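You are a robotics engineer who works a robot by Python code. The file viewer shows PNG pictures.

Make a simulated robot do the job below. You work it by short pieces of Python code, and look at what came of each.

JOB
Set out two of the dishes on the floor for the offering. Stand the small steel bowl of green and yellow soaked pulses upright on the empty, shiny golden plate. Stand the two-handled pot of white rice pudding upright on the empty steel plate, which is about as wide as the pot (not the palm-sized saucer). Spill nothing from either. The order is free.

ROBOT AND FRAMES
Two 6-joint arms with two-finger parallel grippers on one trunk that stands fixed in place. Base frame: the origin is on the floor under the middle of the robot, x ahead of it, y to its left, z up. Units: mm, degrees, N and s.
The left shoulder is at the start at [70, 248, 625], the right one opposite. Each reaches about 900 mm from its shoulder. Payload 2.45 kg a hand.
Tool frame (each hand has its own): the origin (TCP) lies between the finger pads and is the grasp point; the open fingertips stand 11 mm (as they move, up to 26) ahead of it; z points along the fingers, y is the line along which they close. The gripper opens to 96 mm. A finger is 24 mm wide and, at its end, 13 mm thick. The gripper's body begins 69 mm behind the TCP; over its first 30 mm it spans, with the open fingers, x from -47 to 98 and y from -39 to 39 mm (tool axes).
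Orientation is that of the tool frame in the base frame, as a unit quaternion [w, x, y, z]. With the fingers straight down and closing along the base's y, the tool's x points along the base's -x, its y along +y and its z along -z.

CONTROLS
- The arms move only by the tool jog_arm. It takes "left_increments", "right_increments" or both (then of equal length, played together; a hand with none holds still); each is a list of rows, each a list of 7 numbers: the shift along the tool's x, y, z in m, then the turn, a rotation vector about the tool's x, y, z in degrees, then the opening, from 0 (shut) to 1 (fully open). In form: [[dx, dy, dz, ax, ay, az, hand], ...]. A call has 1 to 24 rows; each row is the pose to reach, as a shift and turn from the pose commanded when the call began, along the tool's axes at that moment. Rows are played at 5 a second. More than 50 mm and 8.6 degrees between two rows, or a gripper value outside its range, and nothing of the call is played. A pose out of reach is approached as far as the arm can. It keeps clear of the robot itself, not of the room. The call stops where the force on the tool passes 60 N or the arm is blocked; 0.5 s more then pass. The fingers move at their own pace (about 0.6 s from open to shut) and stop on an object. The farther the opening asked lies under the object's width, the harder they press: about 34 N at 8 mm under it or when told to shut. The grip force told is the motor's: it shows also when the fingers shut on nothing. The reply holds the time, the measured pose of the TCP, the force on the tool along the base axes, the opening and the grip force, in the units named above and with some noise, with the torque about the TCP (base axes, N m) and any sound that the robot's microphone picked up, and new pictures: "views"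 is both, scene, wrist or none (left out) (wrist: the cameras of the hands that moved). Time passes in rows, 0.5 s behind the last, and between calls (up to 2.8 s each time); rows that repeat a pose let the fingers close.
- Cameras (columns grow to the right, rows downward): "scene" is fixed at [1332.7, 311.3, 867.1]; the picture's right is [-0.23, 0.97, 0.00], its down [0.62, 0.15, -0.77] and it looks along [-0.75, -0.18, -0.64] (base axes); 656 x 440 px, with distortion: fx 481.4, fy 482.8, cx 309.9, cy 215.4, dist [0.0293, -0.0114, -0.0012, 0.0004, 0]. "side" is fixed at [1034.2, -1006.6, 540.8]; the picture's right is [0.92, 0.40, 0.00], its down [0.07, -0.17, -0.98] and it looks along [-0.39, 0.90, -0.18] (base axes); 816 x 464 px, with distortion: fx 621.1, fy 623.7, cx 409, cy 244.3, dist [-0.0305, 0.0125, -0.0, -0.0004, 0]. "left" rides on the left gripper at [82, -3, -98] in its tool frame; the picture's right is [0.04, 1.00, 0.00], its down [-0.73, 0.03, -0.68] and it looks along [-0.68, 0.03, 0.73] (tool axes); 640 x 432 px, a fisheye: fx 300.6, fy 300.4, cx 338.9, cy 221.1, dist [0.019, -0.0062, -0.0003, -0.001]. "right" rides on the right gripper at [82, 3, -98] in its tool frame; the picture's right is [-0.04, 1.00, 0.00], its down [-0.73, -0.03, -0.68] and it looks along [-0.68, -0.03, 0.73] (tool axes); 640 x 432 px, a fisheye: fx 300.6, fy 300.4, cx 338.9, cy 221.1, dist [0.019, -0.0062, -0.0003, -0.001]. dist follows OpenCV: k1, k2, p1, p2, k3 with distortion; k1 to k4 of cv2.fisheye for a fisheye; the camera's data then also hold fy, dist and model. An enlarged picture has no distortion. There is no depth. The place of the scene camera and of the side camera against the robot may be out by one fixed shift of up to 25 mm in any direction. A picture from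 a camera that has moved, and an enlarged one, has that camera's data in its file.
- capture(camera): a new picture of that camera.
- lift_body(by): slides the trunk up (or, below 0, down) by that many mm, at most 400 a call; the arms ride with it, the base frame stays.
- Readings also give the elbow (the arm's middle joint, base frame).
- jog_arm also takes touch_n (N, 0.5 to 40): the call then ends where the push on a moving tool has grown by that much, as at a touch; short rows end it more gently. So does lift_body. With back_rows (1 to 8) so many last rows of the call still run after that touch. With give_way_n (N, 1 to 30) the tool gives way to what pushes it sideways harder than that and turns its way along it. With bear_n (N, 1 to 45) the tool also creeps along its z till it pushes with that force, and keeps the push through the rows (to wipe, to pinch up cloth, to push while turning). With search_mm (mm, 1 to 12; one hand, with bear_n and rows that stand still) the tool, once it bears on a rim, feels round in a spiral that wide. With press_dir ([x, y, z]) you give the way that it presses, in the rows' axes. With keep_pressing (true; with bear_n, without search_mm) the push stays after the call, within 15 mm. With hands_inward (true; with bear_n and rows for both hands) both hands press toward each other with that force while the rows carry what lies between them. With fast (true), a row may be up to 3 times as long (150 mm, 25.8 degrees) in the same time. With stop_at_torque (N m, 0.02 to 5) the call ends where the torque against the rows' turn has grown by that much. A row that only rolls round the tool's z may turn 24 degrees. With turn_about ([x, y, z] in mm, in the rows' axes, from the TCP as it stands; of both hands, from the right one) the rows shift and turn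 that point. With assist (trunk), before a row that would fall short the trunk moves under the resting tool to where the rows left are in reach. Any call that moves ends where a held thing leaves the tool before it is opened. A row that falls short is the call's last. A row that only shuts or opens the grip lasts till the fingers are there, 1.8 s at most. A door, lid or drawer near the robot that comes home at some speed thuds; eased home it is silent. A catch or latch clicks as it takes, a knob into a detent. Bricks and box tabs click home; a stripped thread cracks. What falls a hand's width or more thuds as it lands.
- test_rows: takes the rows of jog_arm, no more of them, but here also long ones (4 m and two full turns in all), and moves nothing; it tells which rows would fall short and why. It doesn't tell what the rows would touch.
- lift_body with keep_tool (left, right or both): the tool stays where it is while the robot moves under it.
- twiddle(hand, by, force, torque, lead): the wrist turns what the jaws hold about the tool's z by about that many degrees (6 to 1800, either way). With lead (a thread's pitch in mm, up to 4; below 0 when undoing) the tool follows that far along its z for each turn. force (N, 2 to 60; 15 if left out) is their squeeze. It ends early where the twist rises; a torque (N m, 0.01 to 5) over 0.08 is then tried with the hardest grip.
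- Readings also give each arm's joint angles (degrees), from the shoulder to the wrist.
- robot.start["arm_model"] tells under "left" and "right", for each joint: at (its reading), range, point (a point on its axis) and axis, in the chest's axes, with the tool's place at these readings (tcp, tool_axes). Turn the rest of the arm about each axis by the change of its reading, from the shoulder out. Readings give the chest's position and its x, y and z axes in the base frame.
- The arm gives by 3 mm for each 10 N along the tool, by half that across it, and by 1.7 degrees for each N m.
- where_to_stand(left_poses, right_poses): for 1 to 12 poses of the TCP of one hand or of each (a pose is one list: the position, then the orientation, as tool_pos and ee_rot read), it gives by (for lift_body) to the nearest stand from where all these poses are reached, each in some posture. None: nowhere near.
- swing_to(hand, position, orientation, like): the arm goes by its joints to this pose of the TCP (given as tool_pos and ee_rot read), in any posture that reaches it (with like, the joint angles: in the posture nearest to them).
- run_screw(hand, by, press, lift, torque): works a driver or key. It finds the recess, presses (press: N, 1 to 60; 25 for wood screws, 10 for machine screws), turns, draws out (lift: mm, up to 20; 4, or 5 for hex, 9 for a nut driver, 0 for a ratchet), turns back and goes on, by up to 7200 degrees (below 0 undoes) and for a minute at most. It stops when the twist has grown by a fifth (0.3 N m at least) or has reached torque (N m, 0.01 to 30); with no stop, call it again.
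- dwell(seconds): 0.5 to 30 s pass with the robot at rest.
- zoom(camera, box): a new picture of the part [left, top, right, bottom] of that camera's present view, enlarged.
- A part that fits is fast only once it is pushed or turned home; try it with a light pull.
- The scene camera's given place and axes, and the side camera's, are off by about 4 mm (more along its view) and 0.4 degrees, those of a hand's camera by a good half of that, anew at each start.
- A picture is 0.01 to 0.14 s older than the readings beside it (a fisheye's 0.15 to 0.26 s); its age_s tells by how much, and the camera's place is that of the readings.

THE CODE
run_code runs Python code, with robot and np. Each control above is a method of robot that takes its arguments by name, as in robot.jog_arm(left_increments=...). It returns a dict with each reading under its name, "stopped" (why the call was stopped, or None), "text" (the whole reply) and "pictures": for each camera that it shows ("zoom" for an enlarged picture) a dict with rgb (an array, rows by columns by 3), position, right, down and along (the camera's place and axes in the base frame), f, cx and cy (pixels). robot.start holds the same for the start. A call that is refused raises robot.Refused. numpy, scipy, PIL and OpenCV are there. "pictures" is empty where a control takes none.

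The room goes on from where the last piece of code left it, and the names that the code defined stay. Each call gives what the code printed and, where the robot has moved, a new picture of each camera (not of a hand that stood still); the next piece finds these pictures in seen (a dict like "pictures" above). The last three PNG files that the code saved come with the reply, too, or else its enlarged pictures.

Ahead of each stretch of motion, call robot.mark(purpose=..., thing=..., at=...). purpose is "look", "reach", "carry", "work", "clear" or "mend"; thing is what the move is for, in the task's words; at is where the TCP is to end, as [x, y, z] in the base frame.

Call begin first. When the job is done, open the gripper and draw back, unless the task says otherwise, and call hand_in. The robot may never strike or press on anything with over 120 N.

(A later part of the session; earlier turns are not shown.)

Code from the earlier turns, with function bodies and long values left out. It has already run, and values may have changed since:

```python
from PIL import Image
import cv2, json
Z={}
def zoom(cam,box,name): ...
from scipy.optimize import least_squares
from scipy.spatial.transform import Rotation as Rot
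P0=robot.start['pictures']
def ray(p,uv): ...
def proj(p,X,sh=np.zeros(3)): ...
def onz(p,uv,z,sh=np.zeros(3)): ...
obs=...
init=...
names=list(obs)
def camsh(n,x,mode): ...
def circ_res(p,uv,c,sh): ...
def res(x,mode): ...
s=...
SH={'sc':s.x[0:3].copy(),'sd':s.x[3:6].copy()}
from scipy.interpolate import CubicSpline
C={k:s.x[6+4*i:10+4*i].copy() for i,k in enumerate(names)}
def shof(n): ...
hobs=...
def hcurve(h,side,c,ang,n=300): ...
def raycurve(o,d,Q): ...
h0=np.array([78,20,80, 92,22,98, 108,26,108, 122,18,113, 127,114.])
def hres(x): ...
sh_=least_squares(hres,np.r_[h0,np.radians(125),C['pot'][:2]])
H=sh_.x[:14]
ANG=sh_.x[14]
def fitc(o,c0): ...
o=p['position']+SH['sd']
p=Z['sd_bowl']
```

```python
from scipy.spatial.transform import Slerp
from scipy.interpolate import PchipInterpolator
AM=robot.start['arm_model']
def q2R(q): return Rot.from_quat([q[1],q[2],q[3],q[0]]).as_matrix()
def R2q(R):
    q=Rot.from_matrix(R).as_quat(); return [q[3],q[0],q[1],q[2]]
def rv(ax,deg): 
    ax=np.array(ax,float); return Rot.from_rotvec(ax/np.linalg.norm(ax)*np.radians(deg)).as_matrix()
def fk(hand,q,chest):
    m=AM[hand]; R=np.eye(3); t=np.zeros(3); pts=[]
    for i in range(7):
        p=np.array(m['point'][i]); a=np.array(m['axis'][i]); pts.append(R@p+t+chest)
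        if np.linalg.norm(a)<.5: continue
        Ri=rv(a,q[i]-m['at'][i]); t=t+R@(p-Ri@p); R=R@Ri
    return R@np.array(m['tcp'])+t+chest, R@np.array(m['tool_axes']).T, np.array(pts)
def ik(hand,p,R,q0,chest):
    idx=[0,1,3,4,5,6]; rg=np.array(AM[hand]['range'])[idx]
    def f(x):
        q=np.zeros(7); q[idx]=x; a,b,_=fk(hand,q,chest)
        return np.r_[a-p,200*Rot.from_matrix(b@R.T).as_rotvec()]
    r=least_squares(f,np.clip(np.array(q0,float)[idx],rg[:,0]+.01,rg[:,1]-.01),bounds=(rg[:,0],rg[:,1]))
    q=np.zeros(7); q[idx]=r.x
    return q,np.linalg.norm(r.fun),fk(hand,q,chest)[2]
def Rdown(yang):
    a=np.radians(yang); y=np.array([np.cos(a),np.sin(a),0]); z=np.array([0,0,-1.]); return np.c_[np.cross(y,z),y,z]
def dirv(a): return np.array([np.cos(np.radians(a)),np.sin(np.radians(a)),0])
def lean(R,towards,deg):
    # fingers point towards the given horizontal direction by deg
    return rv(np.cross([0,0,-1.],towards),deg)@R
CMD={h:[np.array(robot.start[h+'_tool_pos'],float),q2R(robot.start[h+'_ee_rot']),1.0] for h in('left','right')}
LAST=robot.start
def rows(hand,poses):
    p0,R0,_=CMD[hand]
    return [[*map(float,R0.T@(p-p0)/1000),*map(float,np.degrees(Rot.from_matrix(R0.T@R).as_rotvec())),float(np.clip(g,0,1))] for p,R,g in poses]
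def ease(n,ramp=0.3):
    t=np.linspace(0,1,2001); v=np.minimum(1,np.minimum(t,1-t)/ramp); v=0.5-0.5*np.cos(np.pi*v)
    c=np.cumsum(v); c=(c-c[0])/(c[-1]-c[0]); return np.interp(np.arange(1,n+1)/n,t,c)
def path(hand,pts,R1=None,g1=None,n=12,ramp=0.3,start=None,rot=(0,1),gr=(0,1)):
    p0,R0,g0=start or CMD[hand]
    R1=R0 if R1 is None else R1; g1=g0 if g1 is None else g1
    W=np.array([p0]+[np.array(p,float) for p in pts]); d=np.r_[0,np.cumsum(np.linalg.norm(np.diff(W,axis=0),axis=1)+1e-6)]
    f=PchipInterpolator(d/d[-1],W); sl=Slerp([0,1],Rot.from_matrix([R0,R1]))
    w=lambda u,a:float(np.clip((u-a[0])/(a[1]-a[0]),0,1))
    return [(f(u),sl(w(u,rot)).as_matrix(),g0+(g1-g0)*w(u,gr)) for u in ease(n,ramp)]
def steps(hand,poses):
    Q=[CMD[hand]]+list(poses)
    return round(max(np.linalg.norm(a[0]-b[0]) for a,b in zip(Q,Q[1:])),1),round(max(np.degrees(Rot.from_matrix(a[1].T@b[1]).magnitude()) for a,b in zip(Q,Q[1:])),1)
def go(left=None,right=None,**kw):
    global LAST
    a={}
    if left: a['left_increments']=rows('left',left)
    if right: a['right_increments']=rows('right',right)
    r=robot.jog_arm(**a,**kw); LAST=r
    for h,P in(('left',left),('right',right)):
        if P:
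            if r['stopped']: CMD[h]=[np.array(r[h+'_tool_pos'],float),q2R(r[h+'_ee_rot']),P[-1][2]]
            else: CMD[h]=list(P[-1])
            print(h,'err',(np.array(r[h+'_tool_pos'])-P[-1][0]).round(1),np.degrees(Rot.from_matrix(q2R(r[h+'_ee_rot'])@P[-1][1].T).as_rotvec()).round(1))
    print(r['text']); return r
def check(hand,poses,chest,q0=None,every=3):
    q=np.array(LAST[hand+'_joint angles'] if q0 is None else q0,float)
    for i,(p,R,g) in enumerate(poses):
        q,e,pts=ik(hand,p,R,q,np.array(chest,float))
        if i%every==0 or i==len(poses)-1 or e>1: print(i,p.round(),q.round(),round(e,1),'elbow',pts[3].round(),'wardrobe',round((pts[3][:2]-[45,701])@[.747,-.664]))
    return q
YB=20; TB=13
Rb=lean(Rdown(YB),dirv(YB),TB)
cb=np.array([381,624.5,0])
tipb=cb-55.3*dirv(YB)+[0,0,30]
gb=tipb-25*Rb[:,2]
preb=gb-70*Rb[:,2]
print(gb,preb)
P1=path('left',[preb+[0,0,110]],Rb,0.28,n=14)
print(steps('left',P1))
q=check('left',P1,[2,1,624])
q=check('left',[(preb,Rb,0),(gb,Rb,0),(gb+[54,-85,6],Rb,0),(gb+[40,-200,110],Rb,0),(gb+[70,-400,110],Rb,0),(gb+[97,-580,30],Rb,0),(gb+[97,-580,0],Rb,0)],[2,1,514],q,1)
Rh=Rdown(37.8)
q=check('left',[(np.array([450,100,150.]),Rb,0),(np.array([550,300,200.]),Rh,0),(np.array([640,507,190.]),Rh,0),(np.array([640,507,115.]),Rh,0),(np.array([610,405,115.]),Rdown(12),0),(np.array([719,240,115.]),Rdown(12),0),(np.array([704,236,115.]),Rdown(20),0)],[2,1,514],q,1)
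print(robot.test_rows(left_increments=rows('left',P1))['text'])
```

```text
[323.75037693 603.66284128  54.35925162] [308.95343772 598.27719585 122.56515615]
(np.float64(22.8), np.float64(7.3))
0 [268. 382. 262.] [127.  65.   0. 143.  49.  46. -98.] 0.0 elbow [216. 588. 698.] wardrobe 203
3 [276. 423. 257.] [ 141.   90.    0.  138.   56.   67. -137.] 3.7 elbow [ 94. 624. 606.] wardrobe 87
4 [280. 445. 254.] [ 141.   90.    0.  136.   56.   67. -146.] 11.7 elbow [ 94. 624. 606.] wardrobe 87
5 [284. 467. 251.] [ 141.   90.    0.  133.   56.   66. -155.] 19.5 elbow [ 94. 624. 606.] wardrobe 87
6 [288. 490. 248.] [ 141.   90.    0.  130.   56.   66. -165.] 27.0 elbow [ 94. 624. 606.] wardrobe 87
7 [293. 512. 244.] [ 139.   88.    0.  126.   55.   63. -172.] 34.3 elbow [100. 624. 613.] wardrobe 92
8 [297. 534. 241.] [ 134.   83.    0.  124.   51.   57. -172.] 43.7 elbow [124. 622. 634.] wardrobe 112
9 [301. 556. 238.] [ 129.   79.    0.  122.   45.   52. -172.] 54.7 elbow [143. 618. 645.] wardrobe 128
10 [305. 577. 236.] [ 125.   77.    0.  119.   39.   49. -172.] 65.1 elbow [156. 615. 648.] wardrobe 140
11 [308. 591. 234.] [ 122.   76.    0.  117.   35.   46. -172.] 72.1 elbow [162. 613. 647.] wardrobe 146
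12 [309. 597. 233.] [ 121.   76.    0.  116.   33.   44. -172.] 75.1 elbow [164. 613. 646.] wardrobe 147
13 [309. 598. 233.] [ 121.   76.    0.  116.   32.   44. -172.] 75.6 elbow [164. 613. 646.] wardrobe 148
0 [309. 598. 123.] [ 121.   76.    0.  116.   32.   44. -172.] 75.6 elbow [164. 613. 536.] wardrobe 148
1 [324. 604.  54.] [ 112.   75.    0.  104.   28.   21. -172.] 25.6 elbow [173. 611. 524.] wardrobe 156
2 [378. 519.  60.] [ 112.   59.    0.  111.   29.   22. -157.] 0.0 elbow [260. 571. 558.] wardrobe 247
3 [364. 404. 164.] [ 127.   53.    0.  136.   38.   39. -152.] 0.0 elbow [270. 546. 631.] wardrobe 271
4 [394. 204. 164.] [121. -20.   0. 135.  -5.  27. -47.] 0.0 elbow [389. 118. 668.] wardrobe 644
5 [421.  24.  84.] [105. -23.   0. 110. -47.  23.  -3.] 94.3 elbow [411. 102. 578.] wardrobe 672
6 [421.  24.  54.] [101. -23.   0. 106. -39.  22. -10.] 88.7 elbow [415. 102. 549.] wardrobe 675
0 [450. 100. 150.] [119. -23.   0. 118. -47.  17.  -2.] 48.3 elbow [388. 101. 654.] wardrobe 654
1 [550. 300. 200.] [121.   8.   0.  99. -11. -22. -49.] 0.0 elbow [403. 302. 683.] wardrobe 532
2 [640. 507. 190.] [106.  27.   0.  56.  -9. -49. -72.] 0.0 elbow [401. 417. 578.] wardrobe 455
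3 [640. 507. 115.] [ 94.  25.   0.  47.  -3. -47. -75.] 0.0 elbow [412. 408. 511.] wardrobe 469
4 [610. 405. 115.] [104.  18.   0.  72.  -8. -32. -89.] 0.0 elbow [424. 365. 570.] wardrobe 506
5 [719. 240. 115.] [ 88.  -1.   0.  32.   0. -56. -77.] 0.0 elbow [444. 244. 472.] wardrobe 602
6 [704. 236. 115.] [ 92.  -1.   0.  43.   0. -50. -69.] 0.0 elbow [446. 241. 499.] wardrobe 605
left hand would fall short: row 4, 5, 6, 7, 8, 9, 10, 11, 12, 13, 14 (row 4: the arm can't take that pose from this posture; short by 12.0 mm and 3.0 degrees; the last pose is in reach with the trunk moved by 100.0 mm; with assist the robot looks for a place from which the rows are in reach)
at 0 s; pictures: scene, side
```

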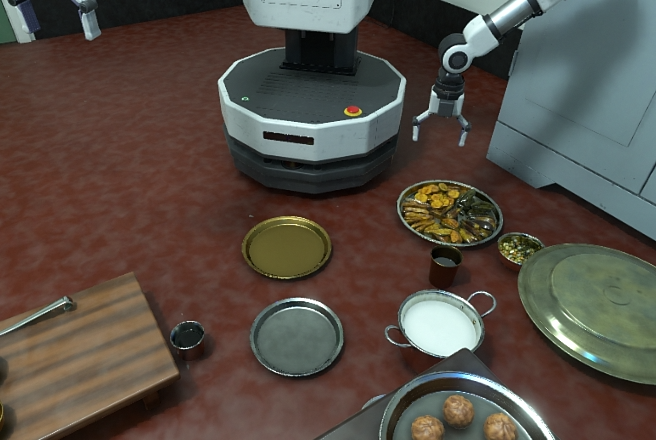

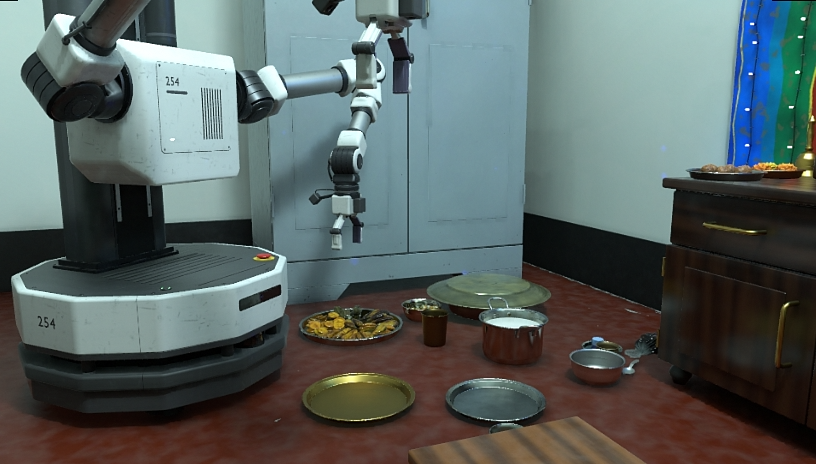

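```python
def bowlgrasp(c,a,tb=13,ztip=30):
    R=lean(Rdown(a),-dirv(a),tb)
    tip=np.array(c,float)+55.3*dirv(a)+[0,0,ztip]
    return tip-25*R[:,2],R
for cz in (624,514):
  for a,a2 in((140,140),(140,115),(140,95)):
    print('chest',cz,a,a2)
    gb,Rb=bowlgrasp(cb,a)
    L=[(gb-80*Rb[:,2],Rb,0),(gb,Rb,0)]
    for c,aa in(([435,540,6],a),([430,450,110],a),([450,250,110],(a+a2)/2),([478,44,35],a2),([478,44,2],a2),([478,44,90],a2)):
        L.append((*bowlgrasp(c,aa),0))
    check('left',L,[2,1,cz],None,1)
```

```text
chest 624 140 140
0 [321. 675. 132.] [ 111.   78.    0.   82.  145.   18. -172.] 19.1 elbow [155. 616. 625.] wardrobe 139
1 [334. 664.  54.] [  91.   58.    0.   82.  164.    3. -172.] 65.1 elbow [269. 568. 599.] wardrobe 256
2 [388. 579.  60.] [ 82.  48.   0.  75.  64. -21. -60.] 0.0 elbow [317. 526. 561.] wardrobe 319
3 [383. 489. 164.] [110.  57.   0. 106.  48.   5. -53.] 0.0 elbow [270. 565. 665.] wardrobe 258
4 [403. 289. 164.] [ 102.   17.    0.  120.  163.  -27. -131.] 0.0 elbow [429. 355. 670.] wardrobe 516
5 [431.  83.  89.] [ 91. -22.   0. 101. 164. -22. -92.] 5.3 elbow [418. 106. 604.] wardrobe 674
6 [431.  83.  56.] [ 86. -20.   0.  95. 164. -21. -95.] 8.8 elbow [421. 121. 571.] wardrobe 666
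7 [431.  83. 144.] [100. -23.   0. 109. 155. -25. -83.] 13.1 elbow [416. 102. 653.] wardrobe 675
chest 624 140 115
0 [321. 675. 132.] [ 111.   78.    0.   82.  145.   18. -172.] 19.1 elbow [155. 616. 625.] wardrobe 139
1 [334. 664.  54.] [  91.   58.    0.   82.  164.    3. -172.] 65.1 elbow [269. 568. 599.] wardrobe 256
2 [388. 579.  60.] [ 82.  48.   0.  75.  64. -21. -60.] 0.0 elbow [317. 526. 561.] wardrobe 319
3 [383. 489. 164.] [110.  57.   0. 106.  48.   5. -53.] 0.0 elbow [270. 565. 665.] wardrobe 258
4 [413. 298. 164.] [ 103.   19.    0.  117.  156.  -20. -138.] 0.0 elbow [423. 372. 674.] wardrobe 501
5 [452.  99.  89.] [  91.  -17.    0.   97.  144.  -17. -102.] 0.0 elbow [430. 139. 604.] wardrobe 661
6 [452.  99.  56.] [  86.  -16.    0.   91.  146.  -16. -105.] 0.0 elbow [429. 148. 570.] wardrobe 654
7 [452.  99. 144.] [100. -19.   0. 105. 138. -19. -94.] 0.0 elbow [424. 124. 658.] wardrobe 666
chest 624 140 95
0 [321. 675. 132.] [ 111.   78.    0.   82.  145.   18. -172.] 19.1 elbow [155. 616. 625.] wardrobe 139
1 [334. 664.  54.] [  91.   58.    0.   82.  164.    3. -172.] 65.1 elbow [269. 568. 599.] wardrobe 256
2 [388. 579.  60.] [ 82.  48.   0.  75.  64. -21. -60.] 0.0 elbow [317. 526. 561.] wardrobe 319
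3 [383. 489. 164.] [110.  57.   0. 106.  48.   5. -53.] 0.0 elbow [270. 565. 665.] wardrobe 258
4 [422. 304. 164.] [ 103.   20.    0.  114.  147.  -15. -140.] 0.0 elbow [420. 378. 676.] wardrobe 495
5 [473. 105.  89.] [ 91. -14.   0.  91. 106. -13. -87.] 0.0 elbow [435. 157. 602.] wardrobe 652
6 [473. 105.  56.] [ 86. -13.   0.  85. 104. -12. -86.] 0.0 elbow [433. 164. 568.] wardrobe 646
7 [473. 105. 144.] [100. -16.   0.  99. 105. -15. -84.] 0.0 elbow [431. 146. 656.] wardrobe 657
chest 514 140 140
0 [321. 675. 132.] [ 142.   90.    0.   76.  116.   55. -157.] 38.4 elbow [ 94. 624. 496.] wardrobe 88
1 [334. 664.  54.] [ 147.  102.    0.   81.   98.   48. -149.] 0.0 elbow [ 54. 617. 435.] wardrobe 63
2 [388. 579.  60.] [ 163.  114.    0.   92.   74.   64. -131.] 0.0 elbow [ 56. 591. 358.] wardrobe 81
3 [383. 489. 164.] [ 152.   90.    0.  116.   80.   54. -103.] 7.2 elbow [ 97. 624. 501.] wardrobe 90
4 [403. 289. 164.] [170. 143.   0. 138.  44.  94. -99.] 50.9 elbow [ 49. 477. 215.] wardrobe 152
5 [431.  83.  89.] [ 168.  147.    0.  132.   59.   82. -105.] 196.8 elbow [ 34. 454. 200.] wardrobe 156
6 [431.  83.  56.] [ 165.  147.    0.  129.   59.   78. -109.] 206.1 elbow [ 21. 454. 202.] wardrobe 146
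7 [431.  83. 144.] [170. 147.   0. 138.  59.  85. -99.] 184.3 elbow [ 47. 454. 199.] wardrobe 165
chest 514 140 115
0 [321. 675. 132.] [ 142.   90.    0.   76.  116.   55. -157.] 38.4 elbow [ 94. 624. 496.] wardrobe 88
1 [334. 664.  54.] [ 147.  102.    0.   81.   98.   48. -149.] 0.0 elbow [ 54. 617. 435.] wardrobe 63
2 [388. 579.  60.] [ 163.  114.    0.   92.   74.   64. -131.] 0.0 elbow [ 56. 591. 358.] wardrobe 81
3 [383. 489. 164.] [ 152.   90.    0.  116.   80.   54. -103.] 7.2 elbow [ 97. 624. 501.] wardrobe 90
4 [413. 298. 164.] [ 170.  137.    0.  135.   51.   89. -110.] 55.9 elbow [ 54. 506. 239.] wardrobe 136
5 [452.  99.  89.] [ 170.  147.    0.  129.   62.   82. -130.] 188.5 elbow [ 47. 454. 199.] wardrobe 165
6 [452.  99.  56.] [ 169.  147.    0.  125.   62.   81. -133.] 197.7 elbow [ 42. 454. 200.] wardrobe 162
7 [452.  99. 144.] [ 170.  147.    0.  135.   60.   83. -125.] 178.1 elbow [ 47. 454. 199.] wardrobe 165
chest 514 140 95
0 [321. 675. 132.] [ 142.   90.    0.   76.  116.   55. -157.] 38.4 elbow [ 94. 624. 496.] wardrobe 88
1 [334. 664.  54.] [ 147.  102.    0.   81.   98.   48. -149.] 0.0 elbow [ 54. 617. 435.] wardrobe 63
2 [388. 579.  60.] [ 163.  114.    0.   92.   74.   64. -131.] 0.0 elbow [ 56. 591. 358.] wardrobe 81
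3 [383. 489. 164.] [ 152.   90.    0.  116.   80.   54. -103.] 7.2 elbow [ 97. 624. 501.] wardrobe 90
4 [422. 304. 164.] [ 170.  134.    0.  133.   55.   86. -119.] 62.2 elbow [ 56. 521. 255.] wardrobe 128
5 [473. 105.  89.] [ 170.  147.    0.  127.   63.   81. -150.] 194.3 elbow [ 47. 454. 199.] wardrobe 165
6 [473. 105.  56.] [ 170.  147.    0.  123.   64.   80. -153.] 202.5 elbow [ 47. 454. 199.] wardrobe 165
7 [473. 105. 144.] [ 170.  147.    0.  133.   61.   81. -145.] 186.1 elbow [ 47. 454. 199.] wardrobe 165
at 0 s; pictures: none, as the robot has not moved
```

```python
IDX=[0,1,3,4,5,6]
MM={h:(np.array(AM[h]['point'])[IDX],np.array(AM[h]['axis'])[IDX]/np.linalg.norm(np.array(AM[h]['axis'])[IDX],axis=1,keepdims=True),np.array(AM[h]['at'])[IDX],np.array(AM[h]['tcp']),Rot.from_matrix(np.array(AM[h]['tool_axes']).T).as_matrix(),np.array(AM[h]['range'])[IDX]) for h in AM}
CA=np.array(robot.start['chest axes']).T
def fk6(h,q,cz):
    Pn,A,at,tcp,TA,_=MM[h]; R=Rot.from_matrix(CA).as_matrix() if False else CA; t=np.array([2,.9,cz]); pts=[];axs=[]
    for i in range(6):
        pts.append(R@Pn[i]+t); axs.append(R@A[i])
        Ri=cv2.Rodrigues(A[i]*np.radians(q[i]-at[i]))[0]; t=t+R@(Pn[i]-Ri@Pn[i]); R=R@Ri
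    return R@tcp+t,R@TA,np.array(pts),np.array(axs)
def ik6(h,p,R,q,cz,it=25):
    q=np.array(q,float)
    for k in range(it):
        a,b,pts,axs=fk6(h,q,cz)
        e=np.r_[p-a,300*cv2.Rodrigues(R@b.T)[0].ravel()]
        if np.linalg.norm(e)<.2: break
        J=np.r_[np.cross(axs,a-pts).T,300*axs.T]
        dq=np.degrees(np.linalg.solve(J.T@J+25*np.eye(6),J.T@e)); q+=dq*min(1,15/np.abs(dq).max())
    return q,np.linalg.norm(e),pts
def track(h,poses,q,cz):
    Q=[np.array(q,float)];E=[];EL=[]
    for p,R,g in poses:
        q,e,pts=ik6(h,p,R,Q[-1],cz); Q.append(q);E.append(e);EL.append(pts[2])
    Q=np.array(Q); rg=MM[h][5]; EL=np.array(EL)
    return Q,dict(err=round(max(E),1),marg=np.minimum(Q[2:]-rg[:,0],rg[:,1]-Q[2:]).min(0).round().tolist(),step=round(np.abs(np.diff(Q,axis=0)).max()),min6=round(np.abs(Q[:,4]).min()),ward=round(((EL[:,:2]-[45,701])@[.747,-.664]).min()))
def qnow(h): return np.array(LAST[h+'_joint angles'])[IDX]
for cz in (624,570,514):
  for a in (140,160,180):
    gb,Rb=bowlgrasp(cb,a)
    P1=path('left',[gb-90*Rb[:,2],gb],Rb,.28,n=24,rot=(0.1,.75))
    Q1,i1=track('left',P1,qnow('left'),cz)
    print(cz,a,Q1[-1].round(),i1)
    for a2 in (125,110,90):
        g2,R2=bowlgrasp([478,44,2],a2)
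        P2=path('left',[gb+[54,-85,6],gb+[50,-150,100],g2+[0,120,100],g2],R2,0,n=36,start=P1[-1],rot=(0.25,.85))
        Q2,i2=track('left',P2,Q1[-1],cz)
        print('     ',a2,Q2[-1].round(),i2)
```

```text
624 140 [  74.   54.   62.  236.   32. -235.] {'err': np.float64(99.5), 'marg': [20.0, 47.0, 2.0, -72.0, 48.0, -63.0], 'step': 28, 'min6': 23, 'ward': 64}
      125 [ 86. -17.  94. -22.  19.  74.] {'err': np.float64(0.2), 'marg': [62.0, 6.0, 31.0, -82.0, 83.0, -72.0], 'step': 89, 'min6': 2, 'ward': 252}
      110 [ 86. -15.  90. -42.  15.  77.] {'err': np.float64(0.2), 'marg': [62.0, 8.0, 34.0, -82.0, 83.0, -72.0], 'step': 80, 'min6': 2, 'ward': 253}
      90 [ 86. -13.  83.  90. -12. -77.] {'err': np.float64(0.2), 'marg': [62.0, 10.0, 38.0, -82.0, 83.0, -72.0], 'step': 74, 'min6': 1, 'ward': 253}
624 160 [ 161.  124.   72.   72.   52. -132.] {'err': np.float64(116.2), 'marg': [9.0, 23.0, 2.0, 55.0, 36.0, 34.0], 'step': 29, 'min6': 15, 'ward': 51}
      125 [ 180.  198.   94.   -7.   87. -146.] {'err': np.float64(0.2), 'marg': [-13.0, -51.0, 29.0, 92.0, 8.0, 26.0], 'step': 7, 'min6': 52, 'ward': 78}
      110 [ 184.  195.   90.   -3.   90. -160.] {'err': np.float64(0.2), 'marg': [-16.0, -48.0, 32.0, 92.0, 6.0, 12.0], 'step': 7, 'min6': 52, 'ward': 78}
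      90 [ 190.  193.   83.    1.   93. -178.] {'err': np.float64(0.2), 'marg': [-21.0, -46.0, 34.0, 92.0, 4.0, -6.0], 'step': 7, 'min6': 52, 'ward': 78}
624 180 [ 81.  56.  81. -79.  18. 115.] {'err': np.float64(118.9), 'marg': [20.0, 44.0, 2.0, 83.0, 36.0, 36.0], 'step': 118, 'min6': 3, 'ward': 52}
      125 [ 86. -17.  94. -22.  19.  74.] {'err': np.float64(0.2), 'marg': [63.0, 6.0, 27.0, 85.0, 91.0, 57.0], 'step': 21, 'min6': 16, 'ward': 266}
      110 [ 86. -15.  90. -42.  15.  77.] {'err': np.float64(0.2), 'marg': [63.0, 8.0, 29.0, 85.0, 94.0, 57.0], 'step': 21, 'min6': 15, 'ward': 266}
      90 [ 86. -13.  83. -90.  12. 103.] {'err': np.float64(0.2), 'marg': [63.0, 10.0, 30.0, 74.0, 97.0, 57.0], 'step': 22, 'min6': 12, 'ward': 266}
570 140 [ 161.  117.   73.   83.   58. -153.] {'err': np.float64(132.3), 'marg': [7.0, 30.0, -3.0, 45.0, 31.0, 14.0], 'step': 37, 'min6': 28, 'ward': 61}
      125 [ 181.  200.  102.   -9.   96. -148.] {'err': np.float64(0.2), 'marg': [-17.0, -53.0, 24.0, 81.0, -2.0, 19.0], 'step': 7, 'min6': 58, 'ward': 72}
      110 [ 185.  197.   99.   -5.   99. -160.] {'err': np.float64(0.2), 'marg': [-20.0, -50.0, 28.0, 81.0, -4.0, 12.0], 'step': 7, 'min6': 58, 'ward': 73}
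      90 [ 191.  194.   92.   -1.  103. -178.] {'err': np.float64(0.2), 'marg': [-25.0, -47.0, 31.0, 81.0, -5.0, -6.0], 'step': 7, 'min6': 58, 'ward': 73}
570 160 [  96.   67.   82.  218.   12. -214.] {'err': np.float64(148.8), 'marg': [9.0, 45.0, -3.0, -54.0, 31.0, -42.0], 'step': 55, 'min6': 10, 'ward': 62}
      125 [  95.  -20.  103.  333.   21. -279.] {'err': np.float64(0.2), 'marg': [44.0, 3.0, 23.0, -263.0, 92.0, -255.0], 'step': 87, 'min6': 5, 'ward': 159}
      110 [  95.  -17.   99.  315.   17. -279.] {'err': np.float64(0.2), 'marg': [44.0, 6.0, 25.0, -264.0, 92.0, -258.0], 'step': 87, 'min6': 5, 'ward': 160}
      90 [  94.  -14.   92.  275.   14. -260.] {'err': np.float64(0.2), 'marg': [44.0, 9.0, 27.0, -265.0, 92.0, -261.0], 'step': 87, 'min6': 5, 'ward': 159}
570 180 [ 99.  68.  90. -65.   4.  87.] {'err': np.float64(142.9), 'marg': [10.0, 45.0, -3.0, 80.0, 32.0, 37.0], 'step': 69, 'min6': 2, 'ward': 60}
      125 [ 95. -20. 103. -27.  21.  81.] {'err': np.float64(0.2), 'marg': [47.0, 3.0, 20.0, 100.0, 89.0, 85.0], 'step': 26, 'min6': 4, 'ward': 192}
      110 [ 95. -17.  99. -45.  17.  81.] {'err': np.float64(0.2), 'marg': [47.0, 6.0, 22.0, 100.0, 90.0, 85.0], 'step': 26, 'min6': 4, 'ward': 192}
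      90 [ 94. -14.  92. -85.  14. 100.] {'err': np.float64(0.2), 'marg': [47.0, 9.0, 24.0, 72.0, 90.0, 72.0], 'step': 27, 'min6': 4, 'ward': 189}
514 140 [ 146.  101.   81.   98.   48. -149.] {'err': np.float64(154.9), 'marg': [-3.0, 45.0, -6.0, 45.0, 27.0, 20.0], 'step': 42, 'min6': 30, 'ward': 63}
      125 [ 183.  203.  110.  -13.  105. -150.] {'err': np.float64(23.5), 'marg': [-22.0, -56.0, 19.0, 66.0, -13.0, 22.0], 'step': 24, 'min6': 36, 'ward': 63}
      110 [104. -19. 107. -52.  19.  90.] {'err': np.float64(16.4), 'marg': [6.0, 4.0, 23.0, 66.0, 51.0, 23.0], 'step': 44, 'min6': 5, 'ward': 63}
      90 [ 193.  196.  100.   -3.  112. -178.] {'err': np.float64(19.8), 'marg': [-29.0, -49.0, 26.0, 66.0, -14.0, -6.0], 'step': 22, 'min6': 39, 'ward': 63}
514 160 [ 129.   90.   90.   98.   27. -116.] {'err': np.float64(160.7), 'marg': [-2.0, 45.0, -6.0, 61.0, 27.0, 37.0], 'step': 42, 'min6': 21, 'ward': 64}
      125 [104. -23. 110. -35.  22.  92.] {'err': np.float64(36.4), 'marg': [19.0, -0.0, 17.0, 61.0, 62.0, 57.0], 'step': 21, 'min6': 11, 'ward': 66}
      110 [ 187.  199.  107.   -7.  109. -161.] {'err': np.float64(32.4), 'marg': [-25.0, -52.0, 20.0, 54.0, -13.0, 11.0], 'step': 17, 'min6': 17, 'ward': 62}
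      90 [103. -16. 100. -87.  16. 103.] {'err': np.float64(32.7), 'marg': [13.0, 7.0, 22.0, 58.0, 57.0, 57.0], 'step': 78, 'min6': 1, 'ward': 62}
514 180 [120.  82.  98.  82.  17. -73.] {'err': np.float64(176.6), 'marg': [-1.0, 46.0, -6.0, 79.0, 27.0, 39.0], 'step': 42, 'min6': 17, 'ward': 61}
      125 [104. -23. 110. -35.  22.  92.] {'err': np.float64(35.5), 'marg': [16.0, -0.0, 15.0, 83.0, 54.0, 80.0], 'step': 19, 'min6': 16, 'ward': 68}
      110 [104. -19. 107. -52.  19.  90.] {'err': np.float64(35.5), 'marg': [17.0, 4.0, 17.0, 83.0, 55.0, 82.0], 'step': 19, 'min6': 11, 'ward': 68}
      90 [103. -16. 100. -87.  16. 103.] {'err': np.float64(35.5), 'marg': [14.0, 7.0, 18.0, 62.0, 53.0, 62.0], 'step': 47, 'min6': 5, 'ward': 59}
at 0 s; pictures: none, as the robot has not moved
```

```python
def bowlgrasp(c,a,tb=13,ztip=30):
    R=lean(Rdown(a-180),-dirv(a),tb)
    tip=np.array(c,float)+55.3*dirv(a)+[0,0,ztip]
    return tip-25*R[:,2],R
for cz in (624,514):
  for a in (200,260,275,290,305):
    gb,Rb=bowlgrasp(cb,a)
    st=[CMD['left'][0]+[0,0,cz-624],CMD['left'][1],1]
    P1=path('left',[gb-90*Rb[:,2],gb],Rb,.28,n=24,rot=(0.1,.75),start=st)
    Q1,i1=track('left',P1,qnow('left'),cz)
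    print(cz,a,Q1[-1].round(),i1)
    for a2 in (125,380,398,420):
        if abs(a2-a)>170: continue
        g2,R2=bowlgrasp([478,44,2],a2)
        P2=path('left',[gb+[54,-85,6],gb+[50,-150,100],g2+[0,120,100],g2],R2,0,n=36,start=P1[-1],rot=(0.25,.85))
        Q2,i2=track('left',P2,Q1[-1],cz)
        print('     ',a2,Q2[-1].round(),i2)
```

```text
624 200 [ 156.  127.   87.   50.   52. -250.] {'err': np.float64(100.9), 'marg': [14.0, 20.0, 2.0, 98.0, 37.0, -78.0], 'step': 22, 'min6': 30, 'ward': 46}
      125 [ 180.  198.   94.   -7.   87. -326.] {'err': np.float64(0.2), 'marg': [-12.0, -51.0, 26.0, 115.0, 9.0, -154.0], 'step': 7, 'min6': 52, 'ward': 73}
624 260 [ 85.  40.  87.  25.  12. -74.] {'err': np.float64(0.2), 'marg': [38.0, 63.0, 2.0, 102.0, 66.0, 50.0], 'step': 6, 'min6': 12, 'ward': 161}
      125 [  86.  -17.   94.  -22.   19. -106.] {'err': np.float64(0.2), 'marg': [68.0, 6.0, 28.0, 122.0, 86.0, 65.0], 'step': 6, 'min6': 12, 'ward': 372}
      380 [ 78. -16.  50. 187.  39. -59.] {'err': np.float64(0.2), 'marg': [68.0, 7.0, 37.0, -29.0, 76.0, 67.0], 'step': 21, 'min6': 12, 'ward': 373}
      398 [ 81. -14.  59. 196.  31. -52.] {'err': np.float64(0.2), 'marg': [68.0, 9.0, 38.0, -38.0, 84.0, 71.0], 'step': 21, 'min6': 12, 'ward': 373}
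      420 [ 84. -13.  70. 212.  21. -48.] {'err': np.float64(0.2), 'marg': [68.0, 10.0, 39.0, -55.0, 89.0, 77.0], 'step': 19, 'min6': 12, 'ward': 372}
624 275 [ 84.  37.  83.  61.   9. -93.] {'err': np.float64(0.1), 'marg': [39.0, 60.0, 2.0, 95.0, 68.0, 56.0], 'step': 5, 'min6': 9, 'ward': 176}
      125 [  86.  -17.   94.  -22.   19. -106.] {'err': np.float64(0.2), 'marg': [68.0, 6.0, 28.0, 83.0, 87.0, 65.0], 'step': 12, 'min6': 9, 'ward': 389}
      380 [ 78. -16.  50. 187.  39. -59.] {'err': np.float64(0.2), 'marg': [68.0, 7.0, 42.0, -29.0, 76.0, 68.0], 'step': 16, 'min6': 9, 'ward': 389}
      398 [ 81. -14.  59. 196.  31. -52.] {'err': np.float64(0.2), 'marg': [68.0, 9.0, 43.0, -38.0, 84.0, 69.0], 'step': 15, 'min6': 9, 'ward': 389}
      420 [ 84. -13.  70. 212.  21. -48.] {'err': np.float64(0.2), 'marg': [68.0, 10.0, 44.0, -55.0, 89.0, 69.0], 'step': 14, 'min6': 9, 'ward': 389}
624 290 [  84.   35.   77.  114.   10. -130.] {'err': np.float64(0.1), 'marg': [39.0, 58.0, 2.0, 50.0, 69.0, 42.0], 'step': 5, 'min6': 10, 'ward': 185}
      125 [  86.  -17.   94.  -22.   19. -106.] {'err': np.float64(0.2), 'marg': [68.0, 6.0, 28.0, 41.0, 88.0, 41.0], 'step': 20, 'min6': 10, 'ward': 399}
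      380 [ 78. -16.  50. 187.  39. -59.] {'err': np.float64(0.2), 'marg': [69.0, 7.0, 48.0, -29.0, 76.0, 41.0], 'step': 11, 'min6': 10, 'ward': 399}
      398 [ 81. -14.  59. 196.  31. -52.] {'err': np.float64(0.2), 'marg': [69.0, 9.0, 48.0, -38.0, 84.0, 41.0], 'step': 10, 'min6': 10, 'ward': 399}
      420 [ 84. -13.  70. 212.  21. -48.] {'err': np.float64(0.2), 'marg': [69.0, 10.0, 49.0, -55.0, 89.0, 41.0], 'step': 10, 'min6': 10, 'ward': 399}
624 305 [  82.   34.   70.  147.   16. -147.] {'err': np.float64(0.1), 'marg': [39.0, 57.0, 2.0, 17.0, 69.0, 25.0], 'step': 6, 'min6': 16, 'ward': 187}
      380 [ 78. -16.  50. 187.  39. -59.] {'err': np.float64(0.2), 'marg': [69.0, 7.0, 48.0, -29.0, 76.0, 25.0], 'step': 8, 'min6': 16, 'ward': 404}
      398 [ 81. -14.  59. 196.  31. -52.] {'err': np.float64(0.2), 'marg': [70.0, 9.0, 54.0, -38.0, 84.0, 25.0], 'step': 8, 'min6': 16, 'ward': 404}
      420 [ 84. -13.  70. 212.  21. -48.] {'err': np.float64(0.2), 'marg': [70.0, 10.0, 54.0, -55.0, 89.0, 25.0], 'step': 8, 'min6': 16, 'ward': 404}
514 200 [ 129.   91.  104.   63.   32. -221.] {'err': np.float64(157.9), 'marg': [17.0, 45.0, 2.0, 89.0, 46.0, -62.0], 'step': 19, 'min6': 18, 'ward': 56}
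      125 [ 183.  203.  110.  -13.  105. -330.] {'err': np.float64(26.8), 'marg': [-21.0, -56.0, 13.0, 103.0, -12.0, -158.0], 'step': 15, 'min6': 20, 'ward': 57}
514 260 [ 109.   55.  104.   56.   26. -121.] {'err': np.float64(0.2), 'marg': [29.0, 66.0, 2.0, 94.0, 57.0, 30.0], 'step': 8, 'min6': 26, 'ward': 118}
      125 [104. -23. 110. -35.  22. -88.] {'err': np.float64(0.2), 'marg': [48.0, -0.0, 15.0, 105.0, 86.0, 52.0], 'step': 9, 'min6': 21, 'ward': 276}
      380 [ 97. -19.  72. 198.  36. -66.] {'err': np.float64(0.2), 'marg': [49.0, 4.0, 26.0, -36.0, 77.0, 52.0], 'step': 17, 'min6': 21, 'ward': 276}
      398 [ 99. -17.  79. 207.  30. -60.] {'err': np.float64(0.2), 'marg': [49.0, 6.0, 26.0, -44.0, 80.0, 52.0], 'step': 17, 'min6': 22, 'ward': 276}
      420 [101. -15.  88. 224.  22. -58.] {'err': np.float64(0.2), 'marg': [50.0, 8.0, 28.0, -61.0, 84.0, 52.0], 'step': 16, 'min6': 22, 'ward': 276}
514 275 [ 107.   50.  100.   71.   24. -116.] {'err': np.float64(0.2), 'marg': [34.0, 73.0, 2.0, 86.0, 65.0, 42.0], 'step': 7, 'min6': 24, 'ward': 157}
      125 [104. -23. 110. -35.  22. -88.] {'err': np.float64(0.2), 'marg': [49.0, -0.0, 16.0, 84.0, 89.0, 56.0], 'step': 9, 'min6': 20, 'ward': 309}
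      380 [ 97. -19.  72. 198.  36. -66.] {'err': np.float64(0.2), 'marg': [50.0, 4.0, 31.0, -36.0, 77.0, 56.0], 'step': 14, 'min6': 20, 'ward': 309}
      398 [ 99. -17.  79. 207.  30. -60.] {'err': np.float64(0.2), 'marg': [50.0, 6.0, 32.0, -44.0, 80.0, 56.0], 'step': 13, 'min6': 20, 'ward': 309}
      420 [101. -15.  88. 224.  22. -58.] {'err': np.float64(0.2), 'marg': [50.0, 8.0, 33.0, -61.0, 85.0, 56.0], 'step': 12, 'min6': 20, 'ward': 309}
514 290 [ 106.   46.   95.   91.   23. -118.] {'err': np.float64(0.2), 'marg': [36.0, 69.0, 2.0, 73.0, 68.0, 47.0], 'step': 6, 'min6': 23, 'ward': 171}
      125 [104. -23. 110. -35.  22. -88.] {'err': np.float64(0.2), 'marg': [49.0, -0.0, 16.0, 60.0, 90.0, 54.0], 'step': 11, 'min6': 20, 'ward': 333}
      380 [ 97. -19.  72. 198.  36. -66.] {'err': np.float64(0.2), 'marg': [51.0, 4.0, 36.0, -36.0, 78.0, 54.0], 'step': 11, 'min6': 21, 'ward': 333}
      398 [ 99. -17.  79. 207.  30. -60.] {'err': np.float64(0.2), 'marg': [51.0, 6.0, 37.0, -44.0, 81.0, 54.0], 'step': 10, 'min6': 21, 'ward': 333}
      420 [101. -15.  88. 224.  22. -58.] {'err': np.float64(0.2), 'marg': [51.0, 8.0, 38.0, -61.0, 85.0, 54.0], 'step': 10, 'min6': 20, 'ward': 333}
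514 305 [ 104.   44.   88.  112.   24. -123.] {'err': np.float64(0.2), 'marg': [37.0, 67.0, 2.0, 52.0, 68.0, 48.0], 'step': 6, 'min6': 24, 'ward': 177}
      380 [ 97. -19.  72. 198.  36. -66.] {'err': np.float64(0.2), 'marg': [52.0, 4.0, 41.0, -36.0, 78.0, 49.0], 'step': 8, 'min6': 24, 'ward': 348}
      398 [ 99. -17.  79. 207.  30. -60.] {'err': np.float64(0.2), 'marg': [52.0, 6.0, 42.0, -44.0, 81.0, 49.0], 'step': 8, 'min6': 23, 'ward': 348}
      420 [101. -15.  88. 224.  22. -58.] {'err': np.float64(0.2), 'marg': [52.0, 8.0, 43.0, -61.0, 84.0, 49.0], 'step': 8, 'min6': 22, 'ward': 348}
at 0 s; pictures: none, as the robot has not moved
```

```python
AB=263
gb,Rb=bowlgrasp(cb,AB)
P1=path('left',[gb-60*Rb[:,2]],Rb,0.28,n=12)
print(steps('left',P1),track('left',P1,qnow('left'),624)[1],gb)
t=robot.test_rows(left_increments=rows('left',P1))['text']; print(t)
if 'short' not in t:
    robot.mark(purpose='reach',thing='small steel bowl of soaked pulses',at=gb.round().tolist())
    r=go(left=P1)
```

```text
(np.float64(29.7), np.float64(1.8)) {'err': np.float64(0.2), 'marg': [44.0, 68.0, 3.0, 115.0, 70.0, 72.0], 'step': 6, 'min6': 19, 'ward': 204} [373.57525938 564.03034023  54.35925162]
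every row is in reach
left err [-0.9  0.2  1. ] [ 0.1 -0.3 -0.2]
time: 3.5
left_tool_pos: [371.0, 550.8, 113.8]
left_ee_rot: [0.01, 0.062, 0.992, 0.114]
left_force: [-0.3, -0.3, 0.0]
left_torque: [-0.01, 0.03, 0.02]
left_gripper_width: 26.9
left_grasp_force: 0.1
left_joint angles: [97.3, 45.5, 0.0, 98.7, 42.5, 19.2, -94.9]
left_elbow: [334.1, 517.4, 627.6]
right_tool_pos: [679.1, -248.4, 607.1]
right_ee_rot: [-0.001, 0.001, 1.0, -0.001]
right_force: [0.5, 0.0, 0.3]
right_torque: [0.01, 0.03, 0.0]
right_gripper_width: 96.2
right_grasp_force: 0.2
right_joint angles: [132.9, 0.0, 0.0, 56.3, -0.1, -76.5, 0.0]
right_elbow: [365.0, -247.3, 858.7]
left joints allow a turn about the tool's z of: [70.0, -270.0]
trunk travel left (down, up): [-110.0, 730.0]
chest position: [2.2, 0.9, 624.2]
chest axes: [[1.0, 0.0, -0.004], [0.0, 1.0, -0.0013], [0.004, 0.0013, 1.0]]
at 4 s; pictures: scene, left, side
```

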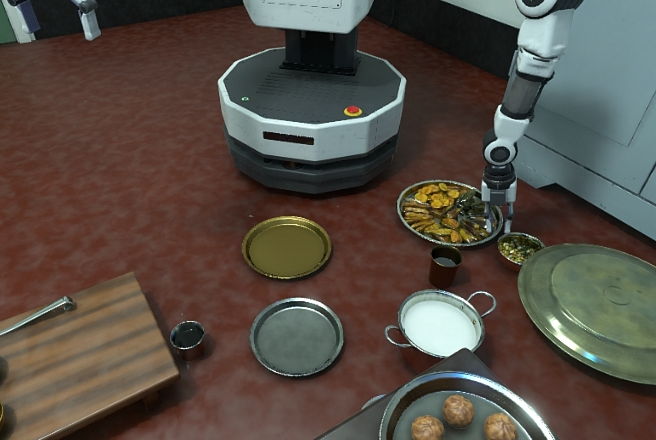

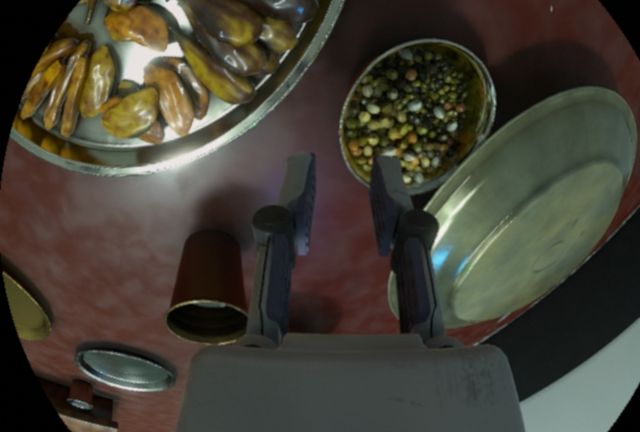

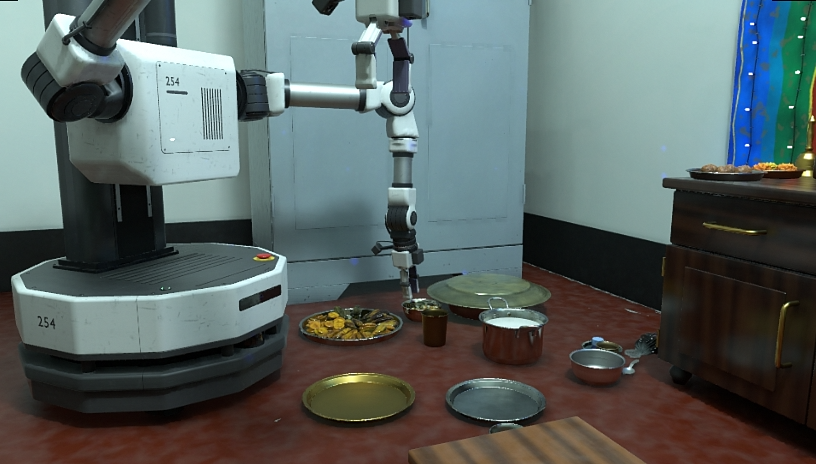

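```python
C['lid']=np.array([534.8,786.8,59.8,189.4]); C['platter']=np.array([241.3,447.6,20.8,145.4])
def circ(c,n=90):
    a=np.linspace(0,2*np.pi,n,endpoint=False); return np.c_[c[0]+c[3]*np.cos(a),c[1]+c[3]*np.sin(a),np.full(n,c[2])]
def pads(hand,tip=26,pose=None):
    p=np.array(LAST[hand+'_tool_pos']);R=q2R(LAST[hand+'_ee_rot']);w=LAST[hand+'_gripper_width']/2
    if pose: p,R=pose
    return np.array([p+R@[x,y,z] for x in(-12,12) for y in(-w,w) for z in (tip,0)])
def overlay(name,sets):
    p=Z[name]; im=p['rgb'].copy()
    for X,col in sets:
        X=np.atleast_2d(X); X=X[(X-p['position'])@p['along']>10]
        if len(X)==0: continue
        for u,v in proj(p,X,shof(name)):
            if abs(u)<5000 and abs(v)<5000: cv2.circle(im,(int(round(u)),int(round(v))),1,col,-1)
    Image.fromarray(im).save(name+'.png')
def zoom(cam,box,name):
    p=robot.zoom(camera=cam,box=box)['pictures']['zoom']; Z[name]=p
    Image.fromarray(p['rgb']).save(name+'.png'); return p
Z['l_full1']=seen['left']
zoom('left',[275,20,510,215],'l_b2'); zoom('scene',[470,195,560,275],'sc_b2'); zoom('side',[385,270,460,325],'sd_b2')
for n in('l_b2','sc_b2','sd_b2'):
    overlay(n,[(circ(C[k]),(255,0,0)) for k in('bowl','lid','platter')]+[(pads('left'),(0,255,0)),(pads('left',26,(gb,Rb)),(0,255,255))])
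```

```text
at 4 s; pictures: l_b2.png, sc_b2.png, sd_b2.png
```

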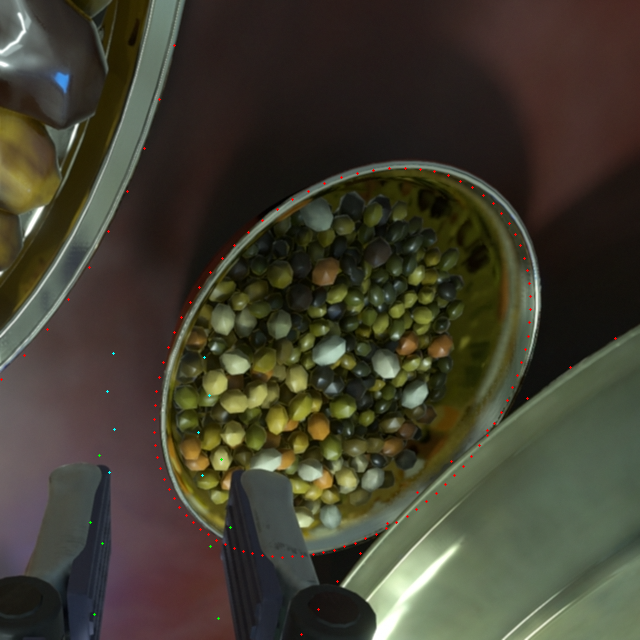

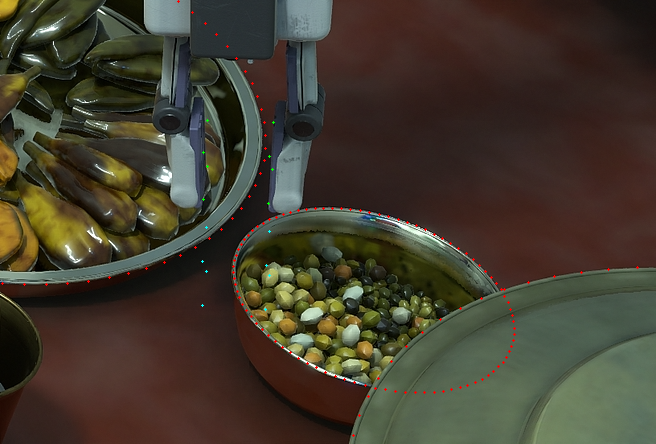

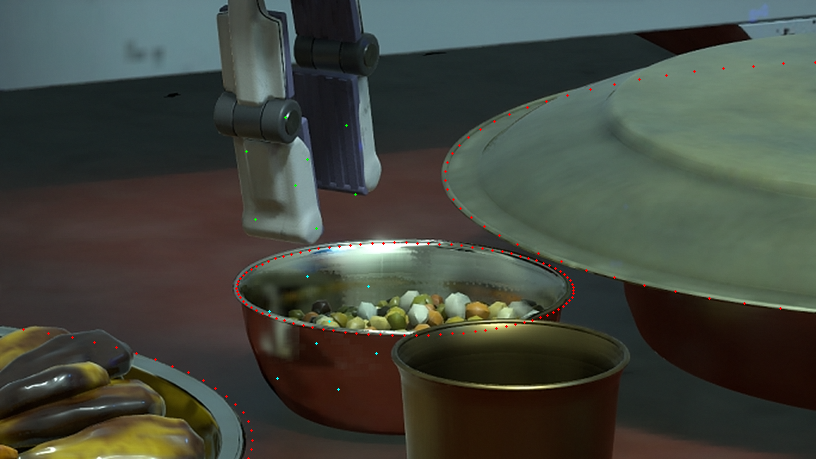

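```python
def ortho(n,c,z,half=65,res=0.2):
    g=np.arange(-half,half,res); X,Y=np.meshgrid(c[0]+g,c[1]+g,indexing='ij')
    uv=proj(Z[n],np.c_[X.ravel(),Y.ravel(),np.full(X.size,z)],shof(n)).astype(np.float32)
    return cv2.remap(Z[n]['rgb'],uv[:,0].reshape(X.shape),uv[:,1].reshape(X.shape),cv2.INTER_LINEAR)
for z in range(16,40,2):
    a=ortho('l_b2',[378,608],z,20,.4).astype(np.float32); b=ortho('sc_b2',[378,608],z,22,.4).astype(np.float32)
    m=cv2.matchTemplate(b,a,cv2.TM_CCOEFF_NORMED)
    print(z,m[5].max().round(2),m[5].argmax())
Image.fromarray(np.hstack([ortho('l_b2',cb,27),ortho('sc_b2',cb,27)])).save('o.png')
```

```text
16 0.0 0
18 0.09 10
20 0.16 10
22 0.05 10
24 -0.01 0
26 0.03 10
28 0.2 10
30 0.16 9
32 0.07 0
34 0.14 0
36 0.21 0
38 0.21 0
at 4 s; pictures: o.png
```

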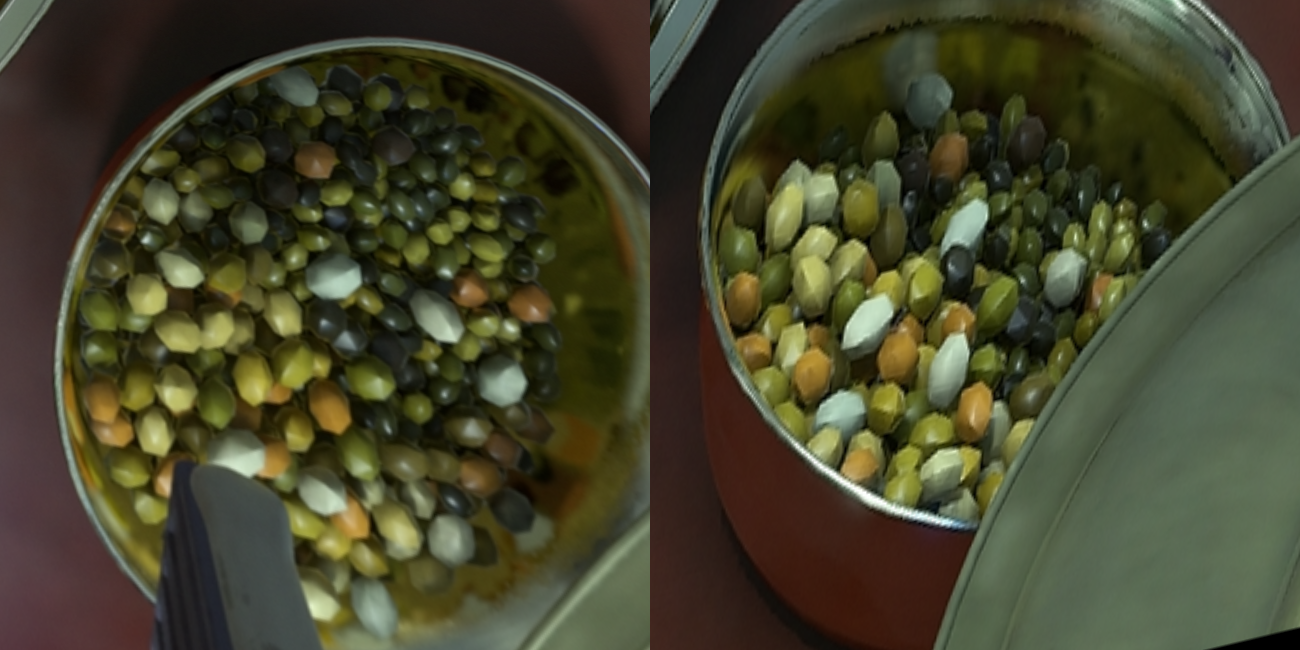

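```python
zoom('left',[335,35,455,165],'l_b3'); zoom('scene',[495,228,548,268],'sc_b3'); zoom('side',[398,294,446,322],'sd_b3')
Image.fromarray(np.hstack([ortho('l_b3',cb,32),ortho('sc_b3',cb,32),ortho('l_bowl',cb,32)])).save('o.png')
print(Z['l_b3']['position'])
```

```text
[286.9 536.  209.2]
at 4 s; pictures: sc_b3.png, sd_b3.png, o.png
```

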